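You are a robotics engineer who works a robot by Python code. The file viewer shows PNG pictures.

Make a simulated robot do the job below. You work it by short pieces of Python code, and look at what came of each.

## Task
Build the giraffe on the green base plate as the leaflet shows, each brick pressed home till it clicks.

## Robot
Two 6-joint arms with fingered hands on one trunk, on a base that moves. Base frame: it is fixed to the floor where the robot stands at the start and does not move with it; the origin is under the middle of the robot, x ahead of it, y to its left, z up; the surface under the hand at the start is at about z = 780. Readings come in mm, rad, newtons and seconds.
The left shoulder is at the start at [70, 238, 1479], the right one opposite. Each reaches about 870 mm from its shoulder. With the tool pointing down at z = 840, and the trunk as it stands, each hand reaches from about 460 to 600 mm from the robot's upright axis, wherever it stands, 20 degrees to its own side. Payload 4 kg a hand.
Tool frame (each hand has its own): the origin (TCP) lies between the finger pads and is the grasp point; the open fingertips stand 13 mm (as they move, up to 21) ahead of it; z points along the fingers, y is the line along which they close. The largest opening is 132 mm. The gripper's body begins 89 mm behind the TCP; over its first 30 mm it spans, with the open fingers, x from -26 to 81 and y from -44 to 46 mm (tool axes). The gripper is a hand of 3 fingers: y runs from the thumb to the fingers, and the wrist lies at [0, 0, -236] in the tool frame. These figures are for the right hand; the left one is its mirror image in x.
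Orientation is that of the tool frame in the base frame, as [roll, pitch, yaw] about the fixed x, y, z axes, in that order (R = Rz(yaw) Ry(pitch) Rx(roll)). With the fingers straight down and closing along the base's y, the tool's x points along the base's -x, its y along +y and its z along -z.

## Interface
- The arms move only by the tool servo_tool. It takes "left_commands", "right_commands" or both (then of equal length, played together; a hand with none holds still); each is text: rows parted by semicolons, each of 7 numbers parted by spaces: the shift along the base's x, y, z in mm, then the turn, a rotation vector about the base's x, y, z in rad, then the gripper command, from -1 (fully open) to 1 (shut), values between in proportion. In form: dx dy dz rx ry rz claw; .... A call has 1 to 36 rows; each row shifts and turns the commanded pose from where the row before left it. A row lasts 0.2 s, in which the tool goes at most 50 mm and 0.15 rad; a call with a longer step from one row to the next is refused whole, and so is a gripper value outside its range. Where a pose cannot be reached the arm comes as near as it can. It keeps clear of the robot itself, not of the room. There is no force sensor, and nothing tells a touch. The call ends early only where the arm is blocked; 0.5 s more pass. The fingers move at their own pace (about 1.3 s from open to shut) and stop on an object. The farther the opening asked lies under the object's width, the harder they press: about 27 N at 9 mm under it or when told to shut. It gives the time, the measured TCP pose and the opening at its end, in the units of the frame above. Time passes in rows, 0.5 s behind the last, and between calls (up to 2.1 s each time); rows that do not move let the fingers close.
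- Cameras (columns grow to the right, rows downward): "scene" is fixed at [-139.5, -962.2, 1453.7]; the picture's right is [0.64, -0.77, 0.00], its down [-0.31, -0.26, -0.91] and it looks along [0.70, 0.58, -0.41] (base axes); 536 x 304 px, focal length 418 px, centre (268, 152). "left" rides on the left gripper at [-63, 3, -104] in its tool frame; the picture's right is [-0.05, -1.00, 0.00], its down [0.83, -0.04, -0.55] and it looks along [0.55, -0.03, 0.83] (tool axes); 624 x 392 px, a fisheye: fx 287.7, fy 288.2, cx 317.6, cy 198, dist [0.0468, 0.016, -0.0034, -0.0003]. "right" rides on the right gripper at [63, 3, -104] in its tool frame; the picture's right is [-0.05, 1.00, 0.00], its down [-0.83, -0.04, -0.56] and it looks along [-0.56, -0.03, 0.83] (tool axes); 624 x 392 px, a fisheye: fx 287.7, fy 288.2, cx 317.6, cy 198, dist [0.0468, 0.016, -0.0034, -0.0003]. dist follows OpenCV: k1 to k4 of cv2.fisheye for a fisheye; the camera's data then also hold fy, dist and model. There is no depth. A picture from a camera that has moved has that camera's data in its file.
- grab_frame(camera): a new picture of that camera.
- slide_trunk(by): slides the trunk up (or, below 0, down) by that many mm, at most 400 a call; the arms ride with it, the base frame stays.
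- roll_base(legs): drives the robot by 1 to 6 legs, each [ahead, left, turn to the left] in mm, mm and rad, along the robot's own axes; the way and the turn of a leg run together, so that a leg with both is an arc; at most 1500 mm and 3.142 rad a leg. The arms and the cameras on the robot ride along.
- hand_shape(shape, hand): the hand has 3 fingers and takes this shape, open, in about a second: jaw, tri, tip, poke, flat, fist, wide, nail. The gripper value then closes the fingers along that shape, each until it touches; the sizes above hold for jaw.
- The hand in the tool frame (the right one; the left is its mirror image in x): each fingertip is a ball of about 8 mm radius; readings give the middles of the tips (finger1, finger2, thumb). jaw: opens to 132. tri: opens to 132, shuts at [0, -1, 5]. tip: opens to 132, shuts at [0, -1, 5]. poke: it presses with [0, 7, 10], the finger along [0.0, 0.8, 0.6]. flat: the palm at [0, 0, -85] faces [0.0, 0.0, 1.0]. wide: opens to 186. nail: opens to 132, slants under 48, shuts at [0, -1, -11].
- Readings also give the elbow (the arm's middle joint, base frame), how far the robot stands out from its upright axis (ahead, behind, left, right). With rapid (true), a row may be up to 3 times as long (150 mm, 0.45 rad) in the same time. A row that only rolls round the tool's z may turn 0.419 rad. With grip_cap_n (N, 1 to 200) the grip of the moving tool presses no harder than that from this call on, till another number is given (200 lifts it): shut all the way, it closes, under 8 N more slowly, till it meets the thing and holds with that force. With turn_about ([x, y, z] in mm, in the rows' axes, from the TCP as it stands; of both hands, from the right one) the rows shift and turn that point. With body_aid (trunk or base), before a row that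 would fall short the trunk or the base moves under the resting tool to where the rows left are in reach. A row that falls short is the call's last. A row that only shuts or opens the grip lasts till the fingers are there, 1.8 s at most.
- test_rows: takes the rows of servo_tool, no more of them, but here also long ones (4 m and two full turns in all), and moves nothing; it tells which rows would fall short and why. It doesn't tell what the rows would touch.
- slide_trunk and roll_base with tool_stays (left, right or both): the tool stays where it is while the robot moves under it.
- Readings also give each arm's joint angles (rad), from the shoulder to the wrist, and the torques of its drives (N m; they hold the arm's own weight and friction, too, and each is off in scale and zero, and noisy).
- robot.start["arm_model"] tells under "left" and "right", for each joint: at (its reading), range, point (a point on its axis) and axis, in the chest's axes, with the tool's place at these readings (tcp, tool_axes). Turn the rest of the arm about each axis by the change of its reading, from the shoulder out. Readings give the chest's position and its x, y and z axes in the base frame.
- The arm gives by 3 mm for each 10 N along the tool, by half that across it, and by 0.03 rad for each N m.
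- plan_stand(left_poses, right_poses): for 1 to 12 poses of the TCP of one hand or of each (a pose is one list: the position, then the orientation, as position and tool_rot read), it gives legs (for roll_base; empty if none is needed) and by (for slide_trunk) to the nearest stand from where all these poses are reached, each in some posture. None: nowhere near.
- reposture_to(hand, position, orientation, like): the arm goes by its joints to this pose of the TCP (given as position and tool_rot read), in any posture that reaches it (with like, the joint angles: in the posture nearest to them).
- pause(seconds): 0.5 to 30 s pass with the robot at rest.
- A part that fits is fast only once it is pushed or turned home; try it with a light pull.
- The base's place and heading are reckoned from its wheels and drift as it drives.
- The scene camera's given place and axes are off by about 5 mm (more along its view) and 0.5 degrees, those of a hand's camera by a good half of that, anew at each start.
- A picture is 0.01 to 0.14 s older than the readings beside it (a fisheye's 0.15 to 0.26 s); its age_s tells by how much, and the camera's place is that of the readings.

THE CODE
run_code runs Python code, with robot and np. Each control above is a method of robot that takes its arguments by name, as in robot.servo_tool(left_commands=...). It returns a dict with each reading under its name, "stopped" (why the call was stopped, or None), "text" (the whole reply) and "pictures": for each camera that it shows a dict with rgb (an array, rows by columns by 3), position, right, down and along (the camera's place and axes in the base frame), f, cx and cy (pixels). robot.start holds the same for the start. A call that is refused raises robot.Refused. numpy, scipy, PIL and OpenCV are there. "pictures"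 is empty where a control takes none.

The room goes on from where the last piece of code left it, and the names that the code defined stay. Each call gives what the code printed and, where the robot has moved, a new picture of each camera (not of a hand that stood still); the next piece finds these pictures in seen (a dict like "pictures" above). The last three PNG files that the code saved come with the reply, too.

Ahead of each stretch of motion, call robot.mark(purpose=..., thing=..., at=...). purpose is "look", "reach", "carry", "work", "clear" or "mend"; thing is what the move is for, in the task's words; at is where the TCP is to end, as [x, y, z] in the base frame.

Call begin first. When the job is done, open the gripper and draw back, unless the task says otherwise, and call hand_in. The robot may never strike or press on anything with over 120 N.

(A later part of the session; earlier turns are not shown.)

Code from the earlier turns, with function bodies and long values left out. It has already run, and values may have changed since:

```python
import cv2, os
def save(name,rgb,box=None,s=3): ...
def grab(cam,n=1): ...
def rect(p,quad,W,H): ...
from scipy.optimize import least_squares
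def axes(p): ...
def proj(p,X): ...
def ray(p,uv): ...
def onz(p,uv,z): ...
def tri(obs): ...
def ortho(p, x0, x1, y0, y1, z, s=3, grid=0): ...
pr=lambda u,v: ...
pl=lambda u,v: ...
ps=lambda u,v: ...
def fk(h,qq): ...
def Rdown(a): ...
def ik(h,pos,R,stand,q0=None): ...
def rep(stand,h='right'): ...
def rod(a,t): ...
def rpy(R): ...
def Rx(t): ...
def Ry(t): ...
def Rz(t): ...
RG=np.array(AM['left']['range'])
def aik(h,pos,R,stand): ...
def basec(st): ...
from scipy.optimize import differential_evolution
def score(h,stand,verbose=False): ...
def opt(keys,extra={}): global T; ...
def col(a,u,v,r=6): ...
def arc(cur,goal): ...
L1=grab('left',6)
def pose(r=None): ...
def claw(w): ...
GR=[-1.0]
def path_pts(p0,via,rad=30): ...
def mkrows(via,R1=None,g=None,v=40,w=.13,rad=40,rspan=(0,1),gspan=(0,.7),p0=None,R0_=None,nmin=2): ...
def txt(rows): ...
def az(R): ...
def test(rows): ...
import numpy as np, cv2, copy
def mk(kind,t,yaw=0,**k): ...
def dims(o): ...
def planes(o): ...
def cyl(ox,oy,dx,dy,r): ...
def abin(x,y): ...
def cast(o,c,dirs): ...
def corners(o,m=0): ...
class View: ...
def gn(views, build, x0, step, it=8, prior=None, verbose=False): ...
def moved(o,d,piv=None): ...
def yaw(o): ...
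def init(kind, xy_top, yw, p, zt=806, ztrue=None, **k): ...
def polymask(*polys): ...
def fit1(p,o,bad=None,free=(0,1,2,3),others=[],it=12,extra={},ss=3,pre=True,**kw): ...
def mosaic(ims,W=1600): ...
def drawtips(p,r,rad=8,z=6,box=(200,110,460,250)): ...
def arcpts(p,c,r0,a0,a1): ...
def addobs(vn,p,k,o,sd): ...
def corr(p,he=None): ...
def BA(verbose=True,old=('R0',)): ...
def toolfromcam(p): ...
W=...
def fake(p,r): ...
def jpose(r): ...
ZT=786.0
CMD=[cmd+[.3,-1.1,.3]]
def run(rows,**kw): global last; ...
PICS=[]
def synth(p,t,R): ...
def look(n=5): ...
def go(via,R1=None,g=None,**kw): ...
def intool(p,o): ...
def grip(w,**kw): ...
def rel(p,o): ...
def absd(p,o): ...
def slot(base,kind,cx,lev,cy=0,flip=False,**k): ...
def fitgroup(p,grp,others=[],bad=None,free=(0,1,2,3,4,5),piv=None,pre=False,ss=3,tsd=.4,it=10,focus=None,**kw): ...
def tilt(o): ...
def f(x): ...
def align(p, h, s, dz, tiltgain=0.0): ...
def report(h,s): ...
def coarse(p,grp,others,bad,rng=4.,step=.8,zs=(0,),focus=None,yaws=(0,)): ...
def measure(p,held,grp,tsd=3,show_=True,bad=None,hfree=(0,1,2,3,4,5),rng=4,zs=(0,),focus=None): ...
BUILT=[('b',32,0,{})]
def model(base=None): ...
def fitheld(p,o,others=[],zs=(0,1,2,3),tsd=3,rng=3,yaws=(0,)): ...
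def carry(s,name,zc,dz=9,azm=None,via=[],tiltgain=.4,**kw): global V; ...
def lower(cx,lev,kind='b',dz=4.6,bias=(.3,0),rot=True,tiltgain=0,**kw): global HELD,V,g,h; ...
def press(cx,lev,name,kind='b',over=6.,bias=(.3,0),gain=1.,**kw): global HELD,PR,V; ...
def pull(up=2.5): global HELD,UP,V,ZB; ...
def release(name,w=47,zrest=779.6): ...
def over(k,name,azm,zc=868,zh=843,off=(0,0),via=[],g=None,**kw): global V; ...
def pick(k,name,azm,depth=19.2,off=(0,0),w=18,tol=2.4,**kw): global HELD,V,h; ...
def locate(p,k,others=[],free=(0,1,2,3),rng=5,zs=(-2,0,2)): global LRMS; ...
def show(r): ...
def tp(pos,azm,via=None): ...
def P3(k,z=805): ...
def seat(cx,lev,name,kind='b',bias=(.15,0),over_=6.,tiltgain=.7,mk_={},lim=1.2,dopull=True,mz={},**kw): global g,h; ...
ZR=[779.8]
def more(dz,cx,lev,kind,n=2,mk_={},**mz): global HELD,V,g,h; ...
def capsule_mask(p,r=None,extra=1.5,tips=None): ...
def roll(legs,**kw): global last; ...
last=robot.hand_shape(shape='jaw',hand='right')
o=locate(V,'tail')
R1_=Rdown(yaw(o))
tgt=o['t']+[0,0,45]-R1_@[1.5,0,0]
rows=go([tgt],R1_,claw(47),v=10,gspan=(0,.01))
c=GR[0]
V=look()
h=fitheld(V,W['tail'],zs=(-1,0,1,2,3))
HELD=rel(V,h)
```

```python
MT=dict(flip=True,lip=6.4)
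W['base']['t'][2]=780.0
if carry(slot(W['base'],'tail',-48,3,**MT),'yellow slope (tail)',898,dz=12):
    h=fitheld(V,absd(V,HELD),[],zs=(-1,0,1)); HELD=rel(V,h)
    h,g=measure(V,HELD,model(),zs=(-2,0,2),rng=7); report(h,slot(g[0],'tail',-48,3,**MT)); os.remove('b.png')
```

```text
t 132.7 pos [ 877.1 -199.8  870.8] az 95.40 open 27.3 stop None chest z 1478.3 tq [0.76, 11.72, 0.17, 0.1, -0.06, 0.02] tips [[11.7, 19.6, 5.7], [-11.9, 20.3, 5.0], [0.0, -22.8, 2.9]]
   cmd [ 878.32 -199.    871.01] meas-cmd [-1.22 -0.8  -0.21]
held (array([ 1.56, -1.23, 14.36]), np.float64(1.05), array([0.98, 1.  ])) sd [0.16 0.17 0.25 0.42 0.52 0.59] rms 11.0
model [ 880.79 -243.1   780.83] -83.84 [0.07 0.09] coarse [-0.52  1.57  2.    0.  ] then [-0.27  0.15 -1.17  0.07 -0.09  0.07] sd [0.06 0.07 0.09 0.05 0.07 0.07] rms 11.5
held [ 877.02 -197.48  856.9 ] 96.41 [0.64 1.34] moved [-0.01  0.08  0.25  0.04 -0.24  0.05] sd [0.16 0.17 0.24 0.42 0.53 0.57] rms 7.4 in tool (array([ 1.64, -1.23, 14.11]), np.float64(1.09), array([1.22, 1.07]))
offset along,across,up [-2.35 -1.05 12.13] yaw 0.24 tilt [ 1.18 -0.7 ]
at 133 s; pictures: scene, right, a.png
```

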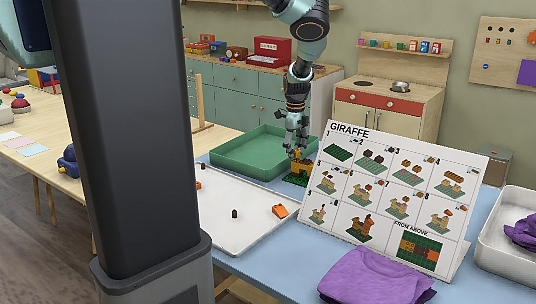

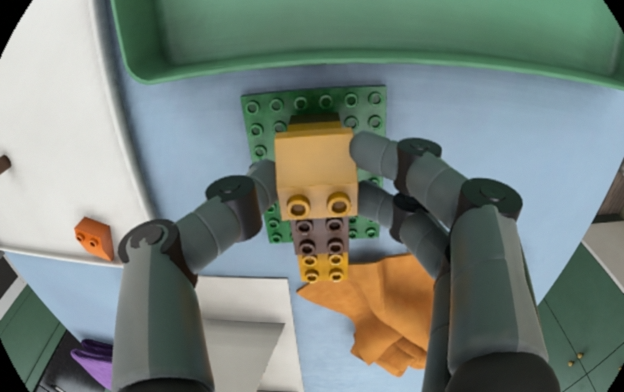

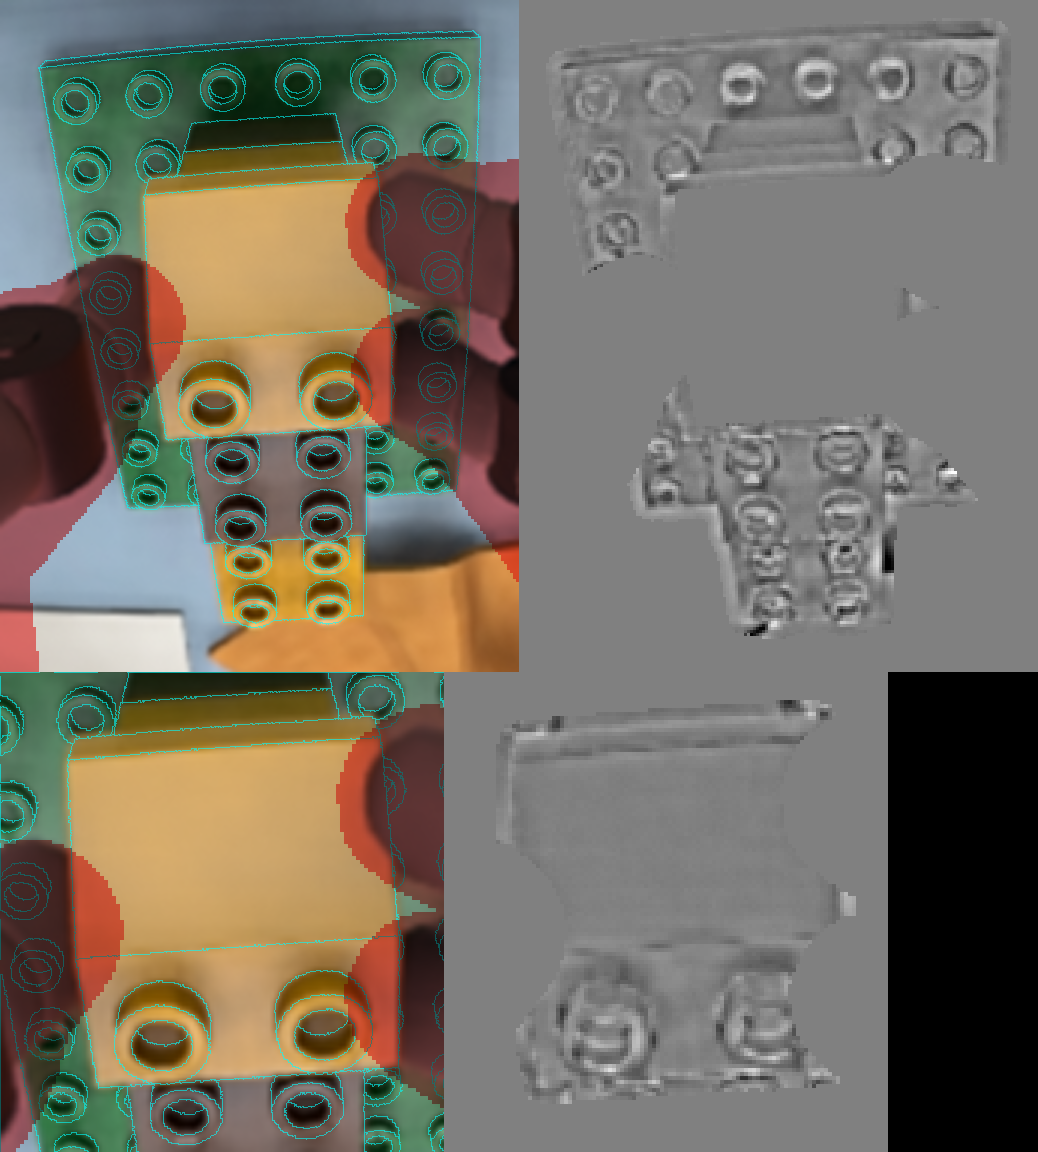

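```python
def lower(cx,lev,kind='b',dz=4.8,bias=(.3,0),rot=True,tiltgain=0,gain=1.,**kw):
    global HELD,V,h,g
    W['base']=g[0]; HELD=rel(V,h); s=slot(W['base'],kind,cx+bias[0],lev,**dict(kw,cy=kw.get('cy',0)+bias[1]))
    t1,R1=align(V,h,s,dz,tiltgain)
    if not rot: t1=s['t']+s['R'][:,2]*dz-(h['t']-V['t']); R1=None; t1[:2]=CMD[0][:2]+(t1-CMD[0])[:2]*gain
    rows=go([t1],R1,v=4); run(rows+[[0]*6+[GR[0]]]); V=look()
lower(-48,3,'tail',dz=5,tiltgain=.5,**MT)
h,g=measure(V,HELD,model(),zs=(-2,0,2),rng=3); report(h,slot(g[0],'tail',-48,3,**MT))
```

```text
t 134.3 pos [ 876.3 -197.7  865.1] az 95.34 open 27.3 stop None chest z 1478.3 tq [-0.18, 12.9, 0.11, 0.69, 0.11, 0.11] tips [[11.7, 19.6, 5.7], [-11.9, 20.3, 5.0], [0.0, -22.8, 2.9]]
   cmd [ 876.97 -197.24  863.87] meas-cmd [-0.67 -0.46  1.23]
model [ 880.1  -243.68  780.74] -83.89 [0.1  0.12] coarse [-0.44 -0.54  0.    0.  ] then [-0.24 -0.03 -0.09 -0.05 -0.03  0.03] sd [0.06 0.06 0.08 0.05 0.06 0.07] rms 12.0
held [ 875.74 -195.01  850.53] 96.25 [0.47 0.61] moved [ 0.05  0.55  0.76 -0.1   0.07 -0.09] sd [0.13 0.13 0.2  0.37 0.42 0.52] rms 7.7 in tool (array([ 2.2 , -1.13, 13.36]), np.float64(0.98), array([1.15, 0.98]))
offset along,across,up [ 0.72 -0.7   5.88] yaw 0.14 tilt [ 0.46 -0.42]
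at 134 s; pictures: scene, right, a.png
```

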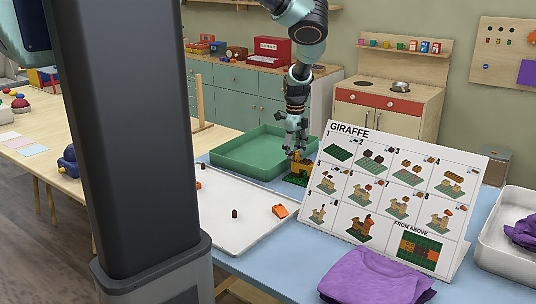

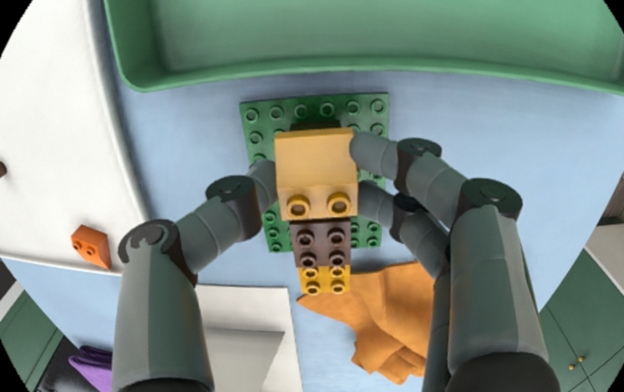

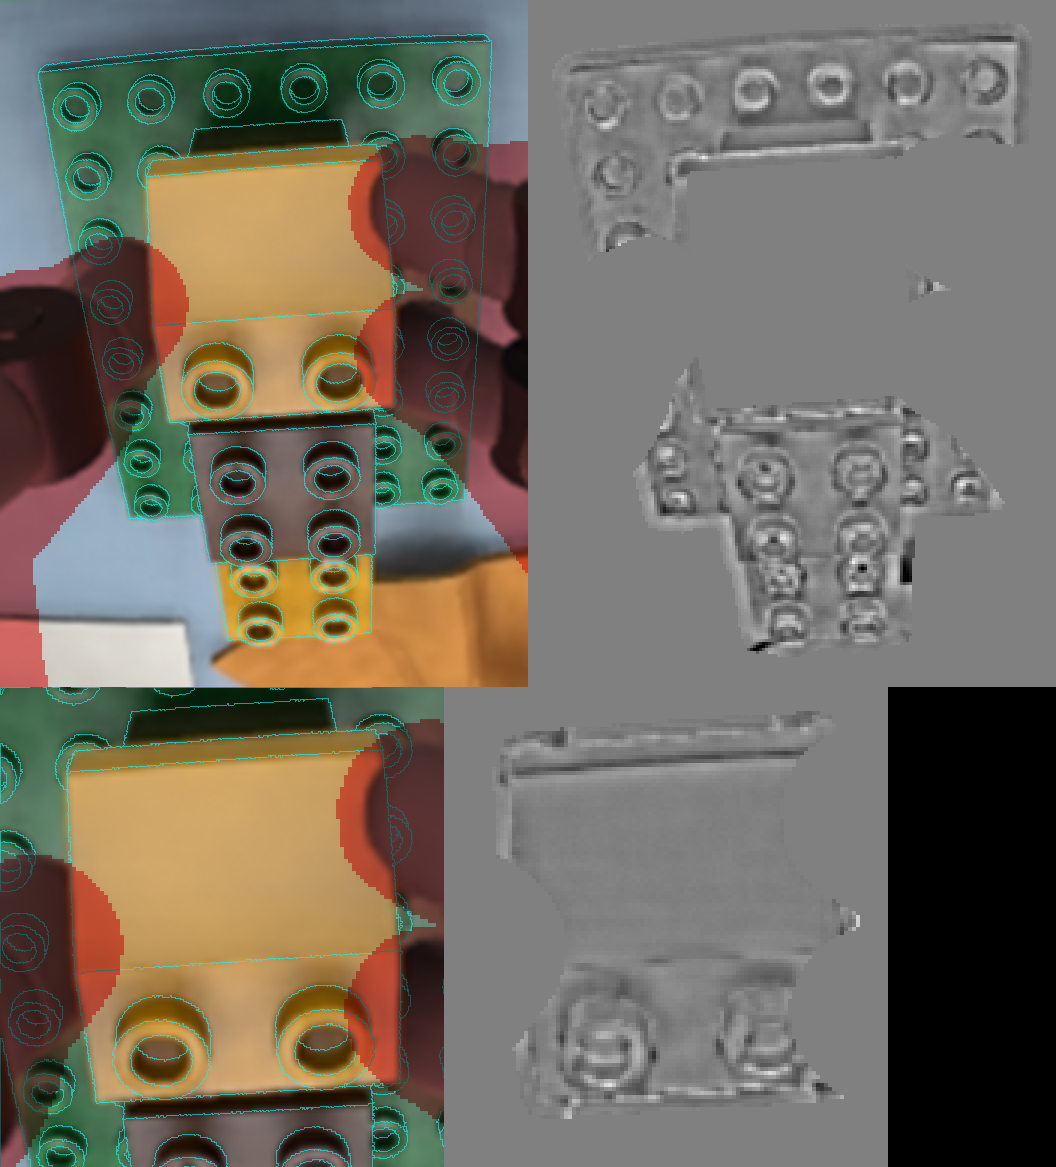

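```python
def tightmask(p,o):
    bad=capsule_mask(p,p['r'],extra=1); v=View(p,[o],ray,proj,ss=1); L=v.labels([o]); sil=np.zeros((392,624),np.uint8); sil[v.y0:v.y1,v.x0:v.x1]=L>0
    rgb=np.asarray(p['rgb']); grey=(rgb[...,0]-rgb[...,2])<25
    inner=cv2.erode(sil,np.ones((5,5)))>0
    front=cv2.dilate((grey&inner&bad).astype(np.uint8),np.ones((11,11)))>0
    return (bad&~(cv2.dilate(sil,np.ones((9,9)))>0))|front
pa,pb=PICS[-2],PICS[-1]; hr=rel(pb,h); gb=g
_,ga=measure(pa,hr,model(gb[0]),zs=(-2,0,2),show_=False)
vs=[View(p,[absd(p,hr)]+gg,ray,proj,bad=tightmask(p,absd(p,hr)),focus=[0],ss=4) for p,gg in ((pa,ga),(pb,gb))]
def b(x):
    o=moved(hr,x[:6]); o['lip']=x[6]; o['gap']=x[7]; o['dx0']=x[8]; return [[absd(pa,o)]+ga,[absd(pb,o)]+gb]
for gsd in (.001,.3):
    x,sd=gn(vs,b,[0]*6+[6.4,.15,0],[.15,.15,.4,.6,1,1,.4,.15,.3],it=14,prior=([0]*6+[6.4,.15,0],[9]*6+[1,gsd,.3])); o=b(x)[1][0]; print(x,sd,intool(pb,o)); report(o,slot(gb[0],'tail',-48,3,**MT))
save('a.png',mosaic([v.overlay(ob,4) for v,ob in zip(vs,b(x))],1800),None,1)
```

```text
model [ 880.78 -243.14  780.79] -83.84 [0.08 0.11] coarse [0.45 0.55 0.   0.  ] then [ 0.23 -0.01  0.05  0.05  0.01 -0.03] sd [0.06 0.07 0.09 0.05 0.07 0.07] rms 11.4
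held [ 877.06 -197.39  857.  ] 96.43 [0.52 1.27] moved [-0.01 -0.47 -0.65  0.13 -0.01 -0.03] sd [0.14 0.17 0.24 0.42 0.53 0.55] rms 7.1 in tool (array([ 1.73, -1.18, 14.01]), np.float64(1.12), array([1.17, 0.95]))
[-0.06 -0.04  0.19  0.04  0.08  0.19  7.31  0.15 -0.05] [0.1  0.09 0.14 0.24 0.36 0.29 0.19 0.   0.24] (array([ 2.14, -1.17, 13.55]), np.float64(0.95), array([0.96, 1.06]))
offset along,across,up [ 0.67 -0.66  5.69] yaw 0.11 tilt [ 0.26 -0.5 ]
[-0.08 -0.03  0.25  0.01  0.02  0.24  7.3   0.14 -0.05] [0.12 0.09 0.22 0.24 0.36 0.32 0.19 0.05 0.24] (array([ 2.12, -1.16, 13.61]), np.float64(0.98), array([0.91, 1.  ]))
offset along,across,up [ 0.65 -0.67  5.63] yaw 0.13 tilt [ 0.21 -0.44]
at 134 s; pictures: a.png
```

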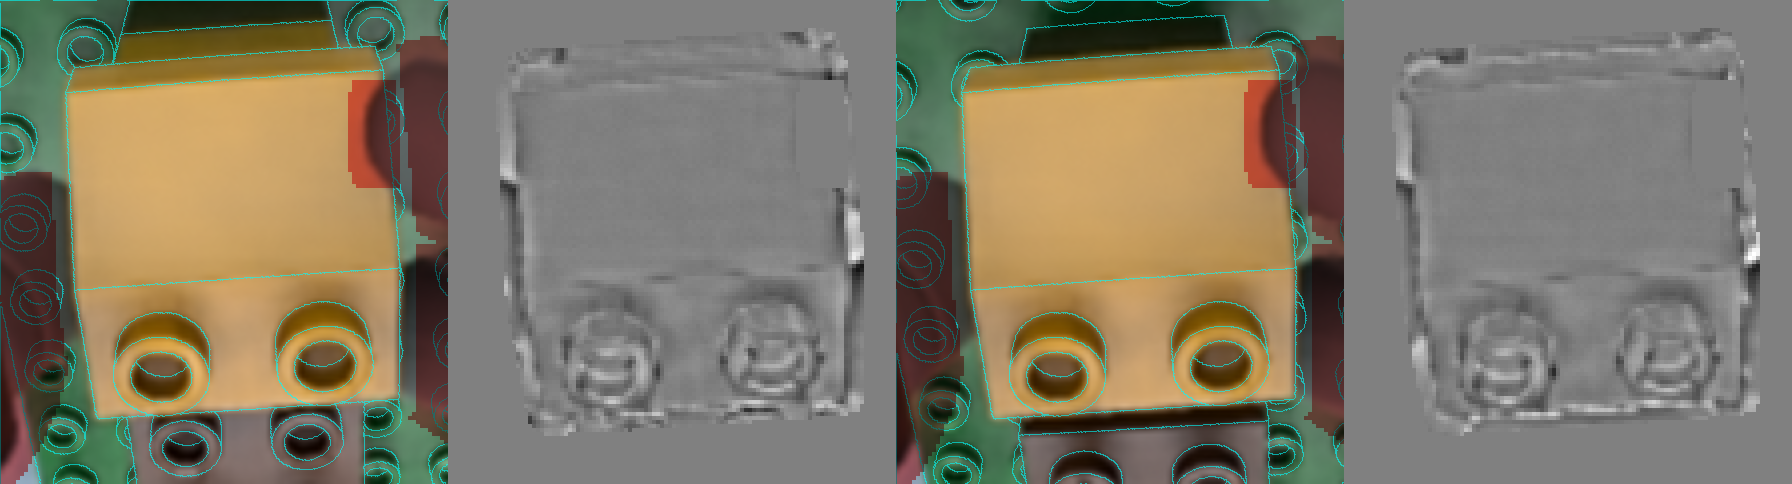

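```python
MT['lip']=7.3; W['head']['lip']=7.3; h=o; g=gb
def measure2(p,held,base,zs,tight=True,hz=None,**kw):
    hh=absd(p,held); bad=capsule_mask(p,p['r'],extra=1); grp=model(base)
    if hz is not None: hh=coarse(p,[hh],[],bad,rng=2,zs=hz)[0][0]
    gg,d=coarse(p,grp,[hh],bad,rng=3,zs=zs); gg,v2,x,sd=fitgroup(p,gg,[hh],bad,tsd=.3,it=14); print('model',gg[0]['t'],'%.2f'%yaw(gg[0]),tilt(gg[0]),'rms %.1f'%v2.rms)
    hh,v1,x,sd=fitgroup(p,[hh],gg,tightmask(p,hh) if tight else bad,tsd=3,ss=4,**kw); hh=hh[0]; print('held in tool',intool(p,hh),'sd',sd,'rms %.1f'%v1.rms)
    save('a.png',mosaic([v2.overlay(gg+[hh],2),v1.overlay([hh]+gg,4)]),None,1); return hh,gg
robot.mark(purpose='work',thing='yellow slope (tail)',at=(CMD[0]-[0,0,5.6]).tolist())
lower(-48,3,'tail',dz=3.4,bias=(.15,0),rot=False,gain=.85,**MT)
h,g=measure2(V,HELD,g[0],(-2,0,2)); e=report(h,slot(g[0],'tail',-48,3,**MT))
if np.abs(e[:2]-[-.15,0]).max()<.65:
    HELD=rel(V,h); c=GR[0]; n=4; run([[0,0,-(e[2]+4.5)/n,0,0,0,c]]*n); V=look()
    h,g=measure2(V,HELD,g[0],(-7,-5,-3,-1),hz=(0,.7,1.4)); e=report(h,slot(g[0],'tail',-48,3,**MT))
```

```text
t 135.2 pos [ 875.7 -198.2  861.6] az 95.34 open 27.4 stop None chest z 1478.3 tq [-0.45, 12.43, 0.18, 0.79, -0.01, 0.07] tips [[11.7, 19.6, 5.7], [-11.9, 20.3, 5.0], [0.0, -22.8, 2.9]]
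   cmd [ 876.47 -197.98  861.64] meas-cmd [-0.77 -0.22 -0.04]
model [ 880.55 -244.03  779.67] -83.85 [0.17 0.11] rms 11.4
held in tool (array([ 2.14, -1.12, 13.56]), np.float64(1.02), array([0.9 , 0.89])) sd [0.12 0.11 0.16 0.32 0.37 0.47] rms 8.3
offset along,across,up [0.41 0.34 4.51] yaw 0.16 tilt [ 0.19 -0.36]
t 136.4 pos [ 875.6 -197.4  856.8] az 95.34 open 27.9 stop None chest z 1479.6 tq [-0.13, 8.97, 0.15, 0.5, 0.1, -0.11] tips [[11.7, 19.6, 5.7], [-11.9, 20.3, 5.0], [0.0, -22.8, 2.9]]
   cmd [ 876.47 -197.98  852.63] meas-cmd [-0.87  0.58  4.17]
model [ 880.32 -243.47  776.04] -83.60 [0.06 0.05] rms 12.9
held in tool (array([ 1.98, -1.28, 12.93]), np.float64(0.79), array([2.05, 0.59])) sd [0.11 0.11 0.17 0.29 0.39 0.45] rms 8.2
offset along,across,up [-0.28 -0.08 -0.3 ] yaw -0.26 tilt [1.39 0.09]
at 136 s; pictures: scene, right, a.png
```

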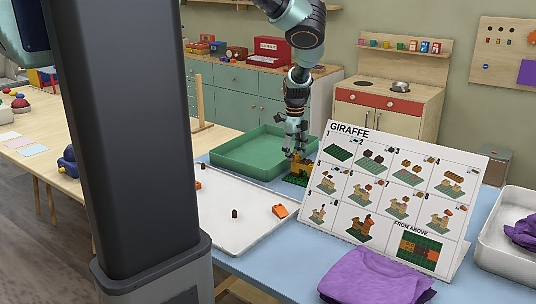

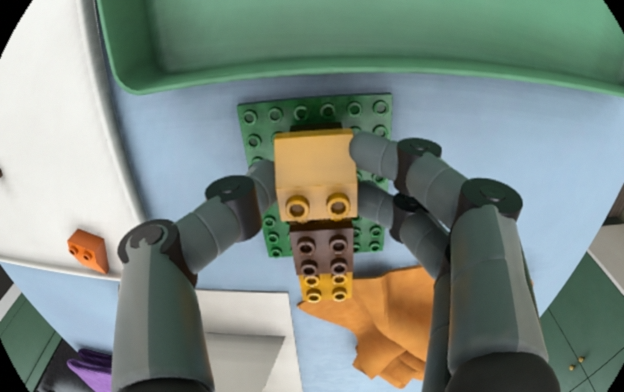

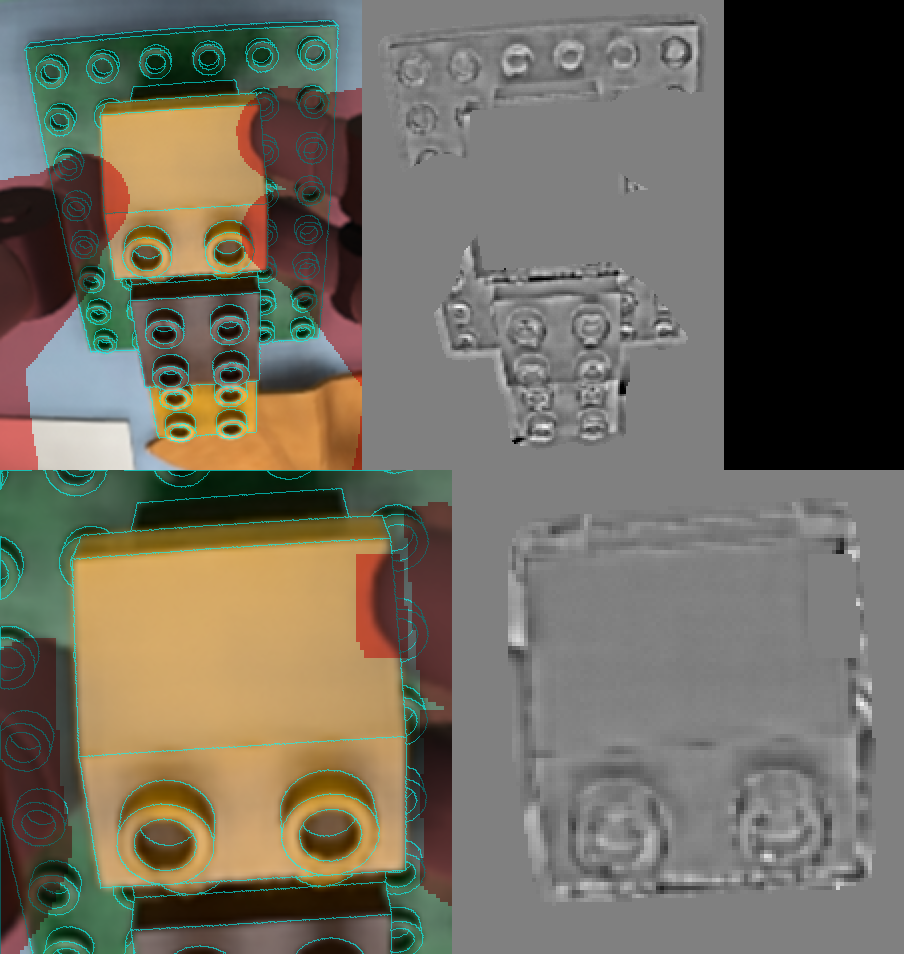

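```python
ZR[0]=780.2; W['base']=dict(g[0],t=np.r_[g[0]['t'][:2],ZR[0]]); pull(1.6)
h,g=measure2(V,HELD,W['base'],(0,1,2),hz=(-.7,0)); e=report(h,slot(g[0],'tail',-48,3,**MT)); print('lifted',g[0]['t'][2]-ZR[0])
```

```text
give 4.156085815837855
t 137.2 pos [ 875.8 -198.7  857.7] az 95.40 open 27.8 stop None chest z 1478.8 tq [-0.28, 13.21, 0.15, 0.58, 0.11, 0.11] tips [[11.7, 19.6, 5.7], [-11.9, 20.3, 5.0], [0.0, -22.8, 2.9]]
   cmd [ 876.47 -197.98  858.99] meas-cmd [-0.67 -0.72 -1.29]
model [ 880.09 -243.28  781.83] -83.68 [0.2  0.02] rms 12.8
held in tool (array([ 2.15, -1.17, 13.4 ]), np.float64(0.87), array([1.21, 0.52])) sd [0.12 0.11 0.17 0.3  0.41 0.46] rms 8.0
offset along,across,up [-0.27 -0.12 -0.22] yaw -0.08 tilt [0.61 0.06]
lifted 1.6256053327596192
at 137 s; pictures: scene, a.png
```

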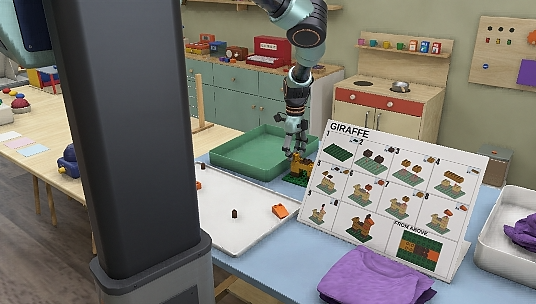

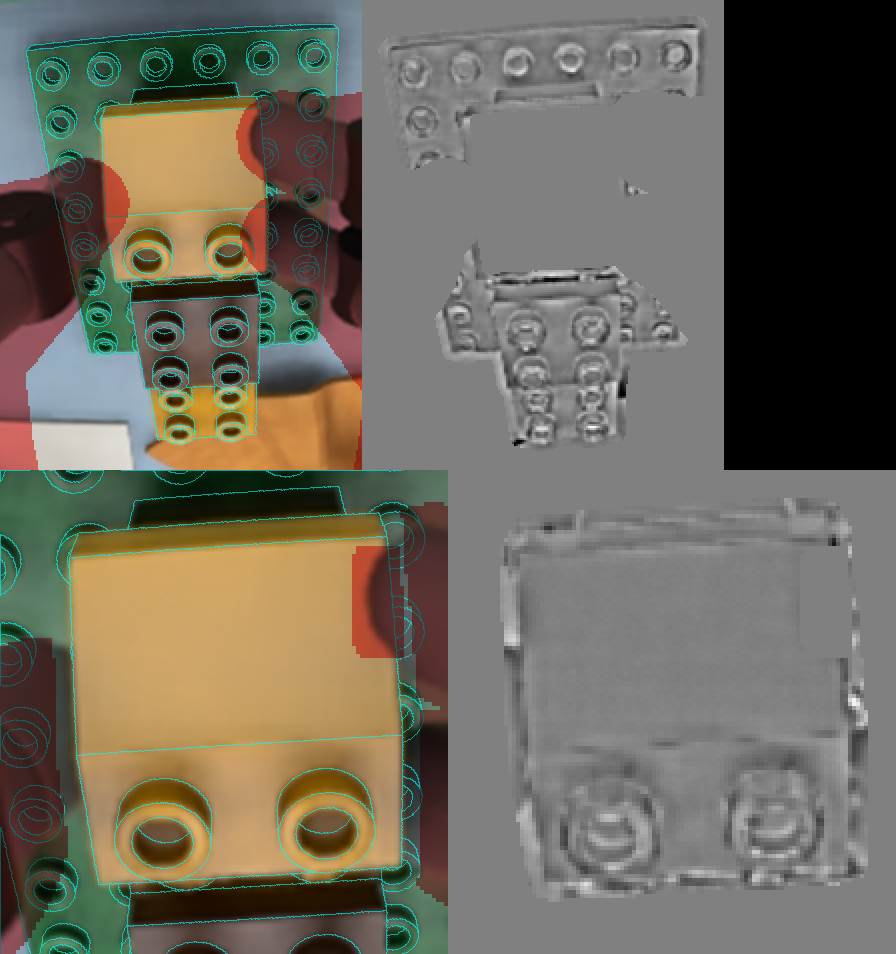

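```python
release('yellow slope (tail)',zrest=ZR[0]); BUILT.append(('tail',-48,3,dict(MT)))
L2=grab('left',3); print(last['chest position'],last['robot x, y, heading'],last['stands out'])
def inrobot(X,ch,hd): return Rz(-hd)@(X-[ch[0],ch[1],0])+[3.8,0,0]
for z in (60,120):
    print(z,[inrobot(onz(L1,(280+u/4,v/4),z),(205.9,-286.1),1.233).round() for u,v in ((123,510),(200,502),(432,514),(512,538))])
print('blue leg',[onz(L1,(280+u/4,v/4),0).round() for u,v in ((392,290),(420,280),(405,315))],'wood leg',onz(L1,(280+370/4,130/4),0).round())
TA={'y1':(P3('y1'),32),'or':(P3('or'),89),'head':(P3('head'),72),'h1':(P3('h1'),90),'h2':(P3('h2'),90),'n1':((884,-276,858),96),'neck':((884,-276,925),96),'top':((884,-268,960),96),'y1hi':((480,-140,900),40)}
RG[1,0]=-0.13
def basec(st):
    bx,by,hd,_=st; m=1e9
    for P_ in [(410,55),(410,105),(410,150),(410,250)]:
        l=np.abs(Rz(-hd)@[P_[0]-bx,P_[1]-by,0])[:2]-[270,195]
        m=min(m,np.linalg.norm(np.maximum(l,0))-20)
    return m-25
s2=opt(list(TA))
T=dict(TA); f=lambda x:-min(score('right',(*x,1478)),(basec((*x,1478))-30)/100)
r=differential_evolution(f,[(50,300),(-350,50),(.2,1.3)],popsize=10,maxiter=30,seed=1,polish=False); print(r.x,-r.fun,basec((*r.x,1478))+25); score('right',(*r.x,1478),True)
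```

```text
t 138.7 pos [ 875.9 -198.   857.6] az 95.34 open 46.7 stop None chest z 1479.0 tq [0.36, 12.26, 0.17, 0.54, 0.02, 0.02] tips [[11.4, 31.0, 5.4], [-12.3, 31.0, 5.8], [-0.5, -31.9, 4.7]]
   cmd [ 876.47 -197.98  857.06] meas-cmd [-0.57 -0.02  0.54]
[207.7, -287.3, 1479.0] [203.6, -290.7, 1.433] [651.0, 267.0, 296.0, 721.0]
60 [array([223., 201.,  60.]), array([236., 123.,  60.]), array([ 240., -118.,   60.]), array([ 222., -209.,   60.])]
120 [array([245., 200., 120.]), array([257., 127., 120.]), array([ 261., -101.,  120.]), array([ 243., -188.,  120.])]
blue leg [array([411., 122.,   0.]), array([441., 126.,   0.]), array([418.,  94.,   0.])] wood leg [425. 283.   0.]
[ 130.72 -189.48    0.97 1426.95] 0.14380361420236068 44.439817577049325
y1 0.14 [-0.55  0.01  0.    1.9   0.01 -1.35  1.99] [ 0.02 -1.5 ] [ 291. -385. 1138.]
or 0.25 [-0.02  0.12  0.    1.46  0.12 -1.45  0.98] [ 0.14 -1.6 ] [ 413. -267. 1109.]
head 0.15 [-0.75  0.93  0.    1.6   0.91 -0.84  1.31] [ 1.28 -0.65] [ 517. -500. 1265.]
h1 0.41 [-0.65  0.56  0.    1.84  0.48 -1.15  1.13] [ 0.73 -1.19] [ 427. -478. 1193.]
h2 0.16 [ 0.5   0.16  0.    0.75  0.14 -1.26  0.85] [ 0.18 -1.46] [ 509. -146. 1165.]
n1 0.14 [ 0.18  0.85  0.    0.73  0.92 -1.2   0.22] [ 0.85 -1.2 ] [ 604. -346. 1225.]
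neck 0.48 [-0.02  1.03  0.    1.04  1.1  -1.29  0.4 ] [ 1.03 -1.29] [ 609. -397. 1261.]
top 0.46 [-0.07  1.12  0.    1.15  1.18 -1.32  0.48] [ 1.12 -1.32] [ 616. -412. 1285.]
y1hi 0.28 [-0.58  0.15  0.    2.22  0.12 -1.63  1.93] [ 0.15 -1.63] [ 322. -415. 1146.]
[ 164.8  -222.7     1.14] 0.0922720292726956 64.23380442395774
y1 0.11 [-0.57 -0.02  0.    1.74 -0.02 -1.17  2.15] [-0.02 -1.31] [ 344. -389. 1192.]
or 0.29 [-0.09  0.16  0.    1.36  0.17 -1.27  1.13] [ 0.19 -1.43] [ 459. -276. 1161.]
head 0.15 [-0.81  0.74  0.    1.5   0.8  -0.71  1.39] [ 0.96 -0.66] [ 546. -482. 1293.]
h1 0.34 [-0.71  0.42  0.    1.71  0.38 -0.99  1.21] [ 0.54 -1.07] [ 461. -463. 1236.]
h2 0.09 [ 0.42  0.23  0.    0.67  0.23 -1.11  0.94] [ 0.26 -1.33] [ 541. -144. 1207.]
n1 0.2 [-0.15  0.89  0.    0.79  1.16 -1.    0.33] [ 0.89 -1.  ] [ 638. -360. 1275.]
neck 0.41 [-0.47  1.14  0.    1.12  1.4  -0.97  0.54] [ 1.14 -0.97] [ 662. -407. 1345.]
top 0.09 [-0.67  1.33  0.    1.25  1.6  -0.87  0.62] [ 1.33 -0.87] [ 684. -407. 1399.]
y1hi 0.21 [-0.67  0.08  0.    2.1   0.06 -1.43  2.06] [ 0.08 -1.43] [ 362. -425. 1208.]
at 139 s; pictures: scene, right
```

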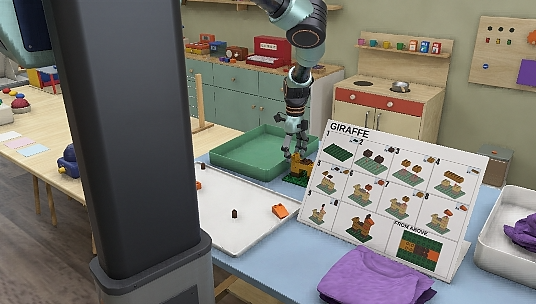

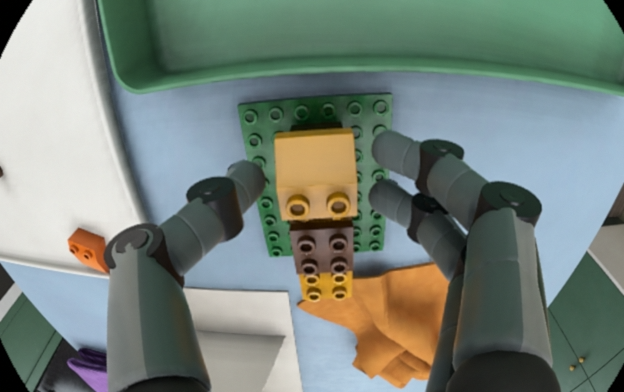

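```python
st=(148,-178,.97,1440); print(basec(st)+25); score('right',st,True)
cur=(207.2,-291,1.433); leg=arc(cur,st[:3]); print(leg)
pre=Rz(cur[2]-st[2])@(np.array([596,-18,0])-[st[0],st[1],0])+[cur[0],cur[1],0]; pre[2]=905; print(pre)
for u in np.linspace(0,1,6):
    th=leg[2]*u+1e-9; Vm=np.array([[np.sin(th),-(1-np.cos(th))],[1-np.cos(th),np.sin(th)]])/th; b=np.array(cur[:2])+(Rz(cur[2])[:2,:2]@Vm@np.array(leg[:2])*u)
    print(b.round(),round(basec((*b,cur[2]+th,0))+25),'right hand',(Rz(th)@(pre-[cur[0],cur[1],0]))[:2]+b,'left hand',(Rz(cur[2]+th)@[563,191,0])[:2]+b)
p=CMD[0]; rows=go([[p[0],p[1],915],pre],Rdown(89.5+np.degrees(cur[2]-st[2])),rspan=(.15,.95)); test(rows)
```

```text
50.306848371871695
y1 0.11 [-0.59 -0.02  0.    1.88 -0.02 -1.29  1.98] [-0.02 -1.43] [ 292. -378. 1158.]
or 0.23 [-0.07  0.1   0.    1.48  0.1  -1.41  0.98] [ 0.12 -1.57] [ 416. -266. 1120.]
head 0.15 [-0.77  0.88  0.    1.59  0.86 -0.81  1.3 ] [ 1.18 -0.67] [ 519. -493. 1272.]
h1 0.37 [-0.69  0.51  0.    1.83  0.44 -1.11  1.11] [ 0.67 -1.16] [ 427. -469. 1205.]
h2 0.23 [ 0.43  0.15  0.    0.82  0.14 -1.26  0.87] [ 0.16 -1.46] [ 513. -149. 1165.]
n1 0.21 [ 0.08  0.86  0.    0.8   0.97 -1.16  0.26] [ 0.86 -1.16] [ 611. -353. 1235.]
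neck 0.57 [-0.13  1.05  0.    1.1   1.16 -1.23  0.44] [ 1.05 -1.23] [ 619. -404. 1279.]
top 0.37 [-0.21  1.16  0.    1.21  1.25 -1.23  0.52] [ 1.16 -1.23] [ 628. -417. 1309.]
y1hi 0.22 [-0.64  0.09  0.    2.21  0.08 -1.57  1.9 ] [ 0.09 -1.57] [ 315. -409. 1167.]
[84.76805345197637, 96.8600716604545, -0.4630000000000001]
[536.57  52.25 905.  ]
[ 207. -291.] 81 right hand [536.57  52.25] left hand [ 95.34 292.9 ]
[ 191. -271.] 77 right hand [550.96  40.53] left hand [133.88 320.95]
[ 177. -249.] 72 right hand [564.21  27.52] left hand [174.84 345.31]
[ 165. -226.] 66 right hand [576.2   13.35] left hand [217.89 365.78]
[ 156. -203.] 59 right hand [586.83  -1.86] left hand [262.64 382.19]
[ 148. -178.] 50 right hand [596. -18.] left hand [308.71 394.38]
every row is in reach
right fingertips at the last pose, as now bent (base frame): [[559.0, 76.0, 900.0], [569.0, 55.0, 900.0], [507.0, 38.0, 901.0]]
at 139 s; pictures: scene
```

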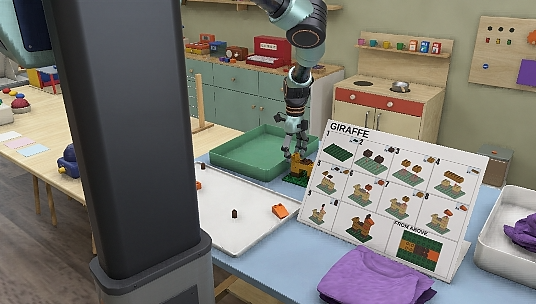

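```python
robot.mark(purpose='reach',thing='orange 2x2 brick',at=[596,-18,867])
run(rows)
last=robot.roll_base(legs=[leg]); show(last); print(last['chest position'],last['robot x, y, heading'])
last=robot.slide_trunk(by=-38); show(last)
CMD[0]=pose()[0]; V=look(); CMD[0]=V['meas']; V=look()
W['or']['t']=np.array([593.5,-15.5,ZT]); old={k:W[k]['t'].copy() for k in W}
locate(V,'or',rng=12)
```

```text
t 142.7 pos [536.   51.5 905. ] az 115.68 open 46.9 stop None chest z 1479.4 tq [5.3, 2.53, 0.13, 6.46, 0.05, 0.04] tips [[11.4, 31.0, 5.4], [-12.3, 31.0, 5.8], [-0.5, -31.9, 4.7]]
   cmd [536.57  52.25 905.  ] meas-cmd [-0.57 -0.75  0.  ]
t 145.1 pos [595.2 -21.9 904.3] az 88.58 open 46.9 stop None chest z 1479.4 tq [5.4, 2.07, 0.17, 6.71, 0.01, -0.02] tips [[11.4, 31.0, 5.4], [-12.3, 31.0, 5.8], [-0.5, -31.9, 4.7]]
[147.8, -172.8, 1479.4] [146.7, -176.7, 0.962]
t 146.2 pos [595.4 -23.1 867.7] az 88.58 open 46.9 stop None chest z 1442.4 tq [6.37, 1.56, 0.12, 6.17, -0.05, 0.13] tips [[11.4, 31.0, 5.4], [-12.3, 31.0, 5.8], [-0.5, -31.9, 4.7]]
or [592.91 -18.09 787.35] -1.67 moved [-0.59 -2.59  1.35] sd [0.07 0.18 0.51 0.28] rms 9.4 in tool (array([ 5.22, -2.95, 80.43]), np.float64(-0.14), array([0.05, 0.22]))
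at 146 s; pictures: scene, right, left, c.png
```

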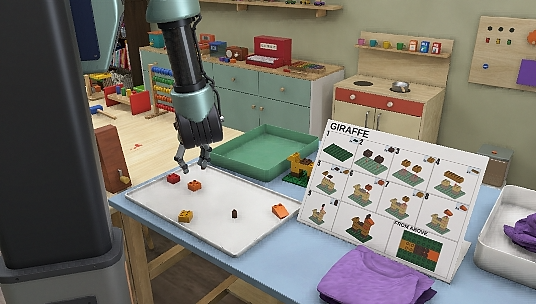

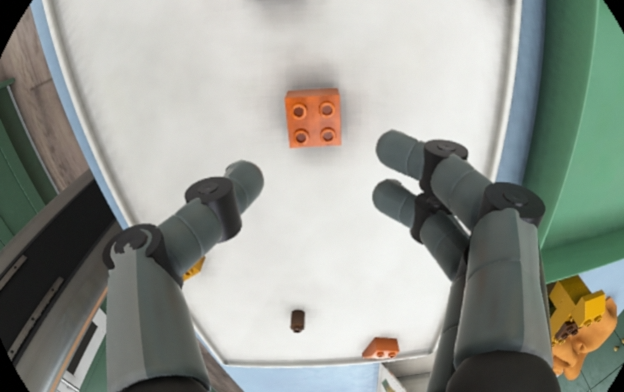

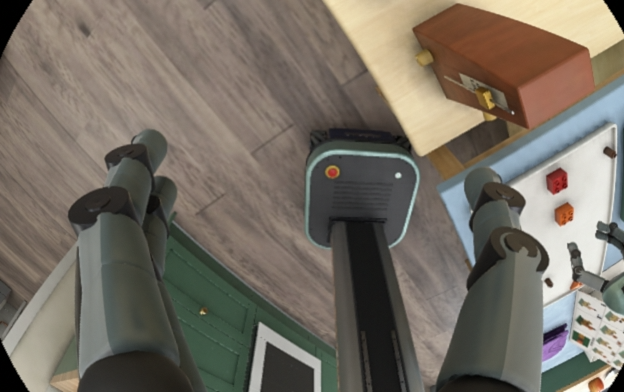

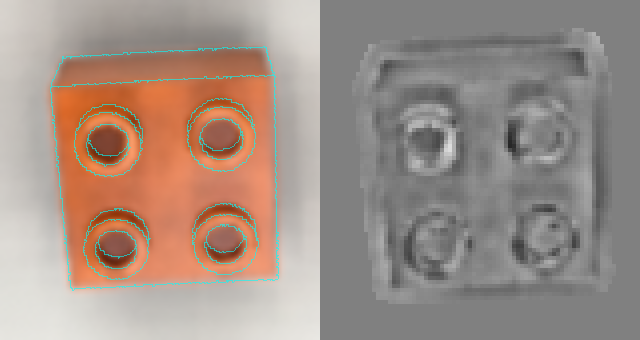

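```python
A_=[old['or'][:2]]; B_=[W['or']['t'][:2]]
W['h1']['t']=np.array([558.8,-232.3,ZT]); W['head']['t']=np.array([656.4,-324.6,ZT])
for k in ('h1','head'):
    A_.append(W[k]['t'][:2].copy()); W[k]=moved(W[k],[-.6,-2.6,0,-1.],np.array([593.5,-15.5,ZT])); W[k]['t'][2]=786.5
    o=locate(V,k,free=(0,1) if k=='h1' else (0,1,3),rng=6,zs=(0,)); B_.append(o['t'][:2])
A_=np.array(A_);B_=np.array(B_)
s=least_squares(lambda x:((A_-A_[0])@Rz(x[2])[:2,:2].T+A_[0]+x[:2]-B_).ravel(),[0,0,0]); print(s.x[:2],np.degrees(s.x[2]),s.fun)
dW=[s.x[0],s.x[1],0,np.degrees(s.x[2])]; pv=np.r_[A_[0],ZT]
W['base']=mk('base',[881.0,-245.3,780.5],-83.7,h=6.4); W['h2']['t']=np.array([705.5,70.9,ZT])
for k in ('base','y1','h2','red'): W[k]=moved(W[k],dW,pv)
print(W['base']['t'],yaw(W['base']))
o=W['or']; robot.mark(purpose='reach',thing='orange 2x2 brick',at=(o['t']+[0,0,17]).tolist())
ok=pick('or','orange 2x2 brick',yaw(o)+90,depth=16.5,off=(.8,0))
```

```text
h1 [ 556.16 -236.34  786.5 ] -1.00 moved [ 1.74 -2.08  0.  ] sd [0.18 0.3 ] rms 11.7 in tool (array([-213.93,  -33.88,   80.97]), np.float64(0.52), array([0.05, 0.22]))
head [ 652.92 -329.54  786.5 ] -108.47 moved [ 2.53 -1.29  0.  ] sd [0.19 0.2  0.68] rms 21.1 in tool (array([-304.52,   65.33,   81.26]), np.float64(-16.95), array([0.05, 0.22]))
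[-0.56 -3.78] -0.5489588361529797 [ 0.04 -1.18  0.01  0.61 -0.04  0.58]
[ 878.23 -251.82  780.5 ] -84.24895883615298
t 147.9 pos [592.5 -18.5 802.6] az 88.52 open 46.9 stop None chest z 1442.4 tq [6.66, 2.11, 0.14, 6.02, 0.1, 0.09] tips [[11.4, 31.0, 5.4], [-12.3, 31.0, 5.8], [-0.5, -31.9, 4.7]]
   cmd [592.88 -18.89 803.85] meas-cmd [-0.38  0.39 -1.25]
or [593.77 -18.37 786.41] -1.33 moved [ 0.87 -0.28 -0.94] sd [0.04 0.13 0.23 0.18] rms 9.4 in tool (array([ 0.57,  0.86, 17.44]), np.float64(0.22), array([-0.09,  0.05]))
t 148.9 pos [592.7 -18.5 803. ] az 88.52 open 29.7 stop None chest z 1442.4 tq [6.32, 1.81, 0.12, 6.23, 0.01, 0.03] tips [[12.5, 22.1, 5.4], [-12.4, 21.7, 4.8], [-0.5, -20.9, 2.8]]
   cmd [592.88 -18.89 803.85] meas-cmd [-0.18  0.39 -0.85]
held (array([ 0.12,  0.15, 15.39]), np.float64(-0.73), array([0.55, 1.09])) sd [0.12 0.17 0.25 0.2  0.33 0.35] rms 10.5
at 149 s; pictures: scene, right, c.png, b.png
```

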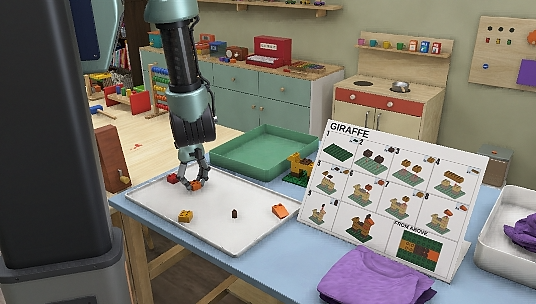

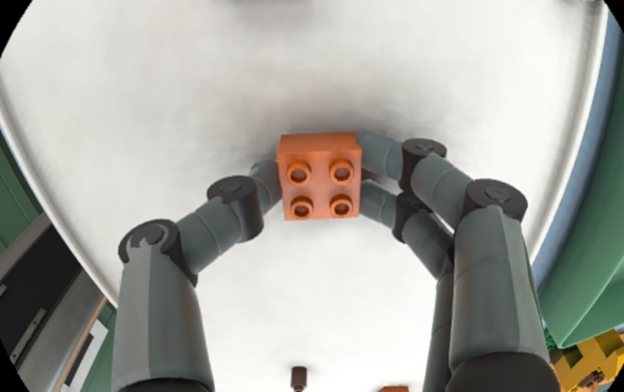

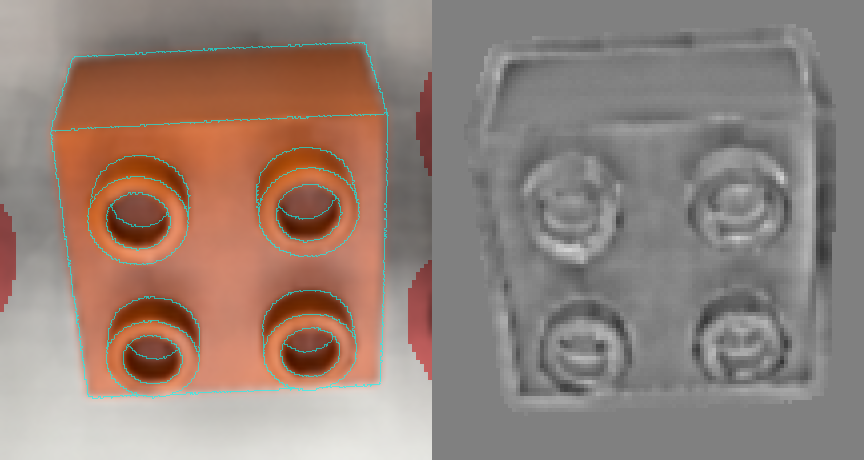

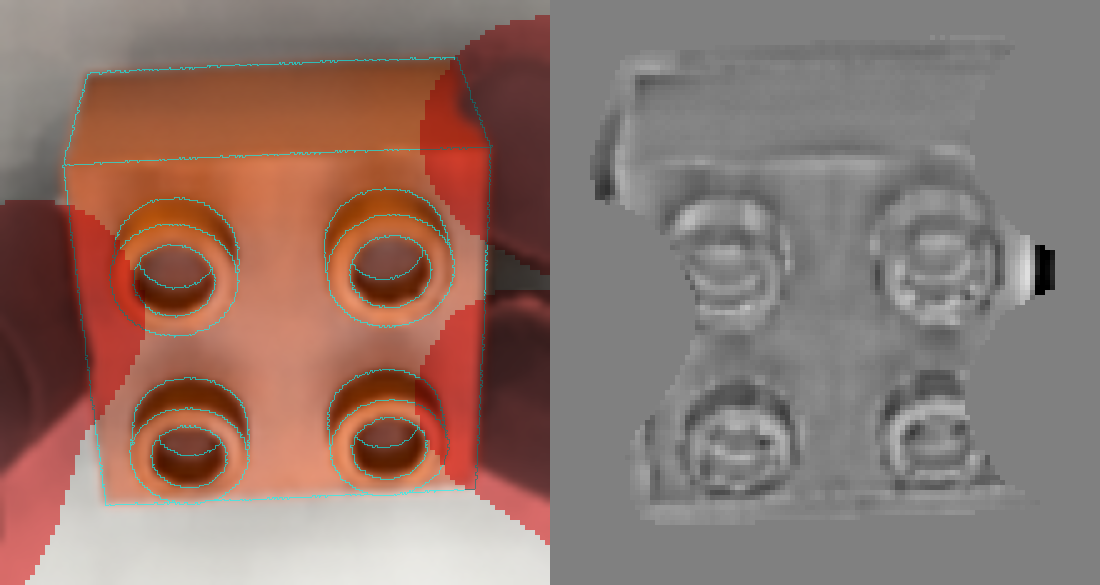

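```python
if carry(slot(W['base'],'b',33,3),'orange 2x2 brick',905,dz=15,via=[[800,-250,905]]):
    h,g=measure(V,HELD,model(),zs=(-2,0,2),rng=7); report(h,slot(g[0],'b',32,3))
```

```text
t 153.3 pos [ 882.6 -284.5  873.4] az 96.37 open 29.5 stop None chest z 1442.4 tq [5.22, 15.13, 0.09, 2.93, 0.09, -0.08] tips [[12.5, 22.1, 5.4], [-12.5, 20.6, 5.2], [-0.5, -20.9, 2.8]]
   cmd [ 881.28 -284.86  874.89] meas-cmd [ 1.32  0.36 -1.49]
model [ 879.34 -251.03  782.33] -84.24 [0.09 0.09] coarse [0.7  0.79 2.   0.  ] then [ 0.41  0.   -0.17  0.01 -0.09  0.09] sd [0.04 0.05 0.13 0.06 0.06 0.06] rms 9.2
held [ 881.34 -284.81  859.32] 5.52 [1.36 0.32] moved [-0.19 -0.18 -0.18 -0.13  0.01  0.7 ] sd [0.12 0.17 0.26 0.2  0.31 0.36] rms 9.6 in tool (array([-0.04, -0.05, 15.57]), np.float64(-0.85), array([0.46, 1.78]))
offset along,across,up [ 1.92 -1.54 12.93] yaw -0.24 tilt [-0.1   1.29]
at 153 s; pictures: scene, right, a.png
```

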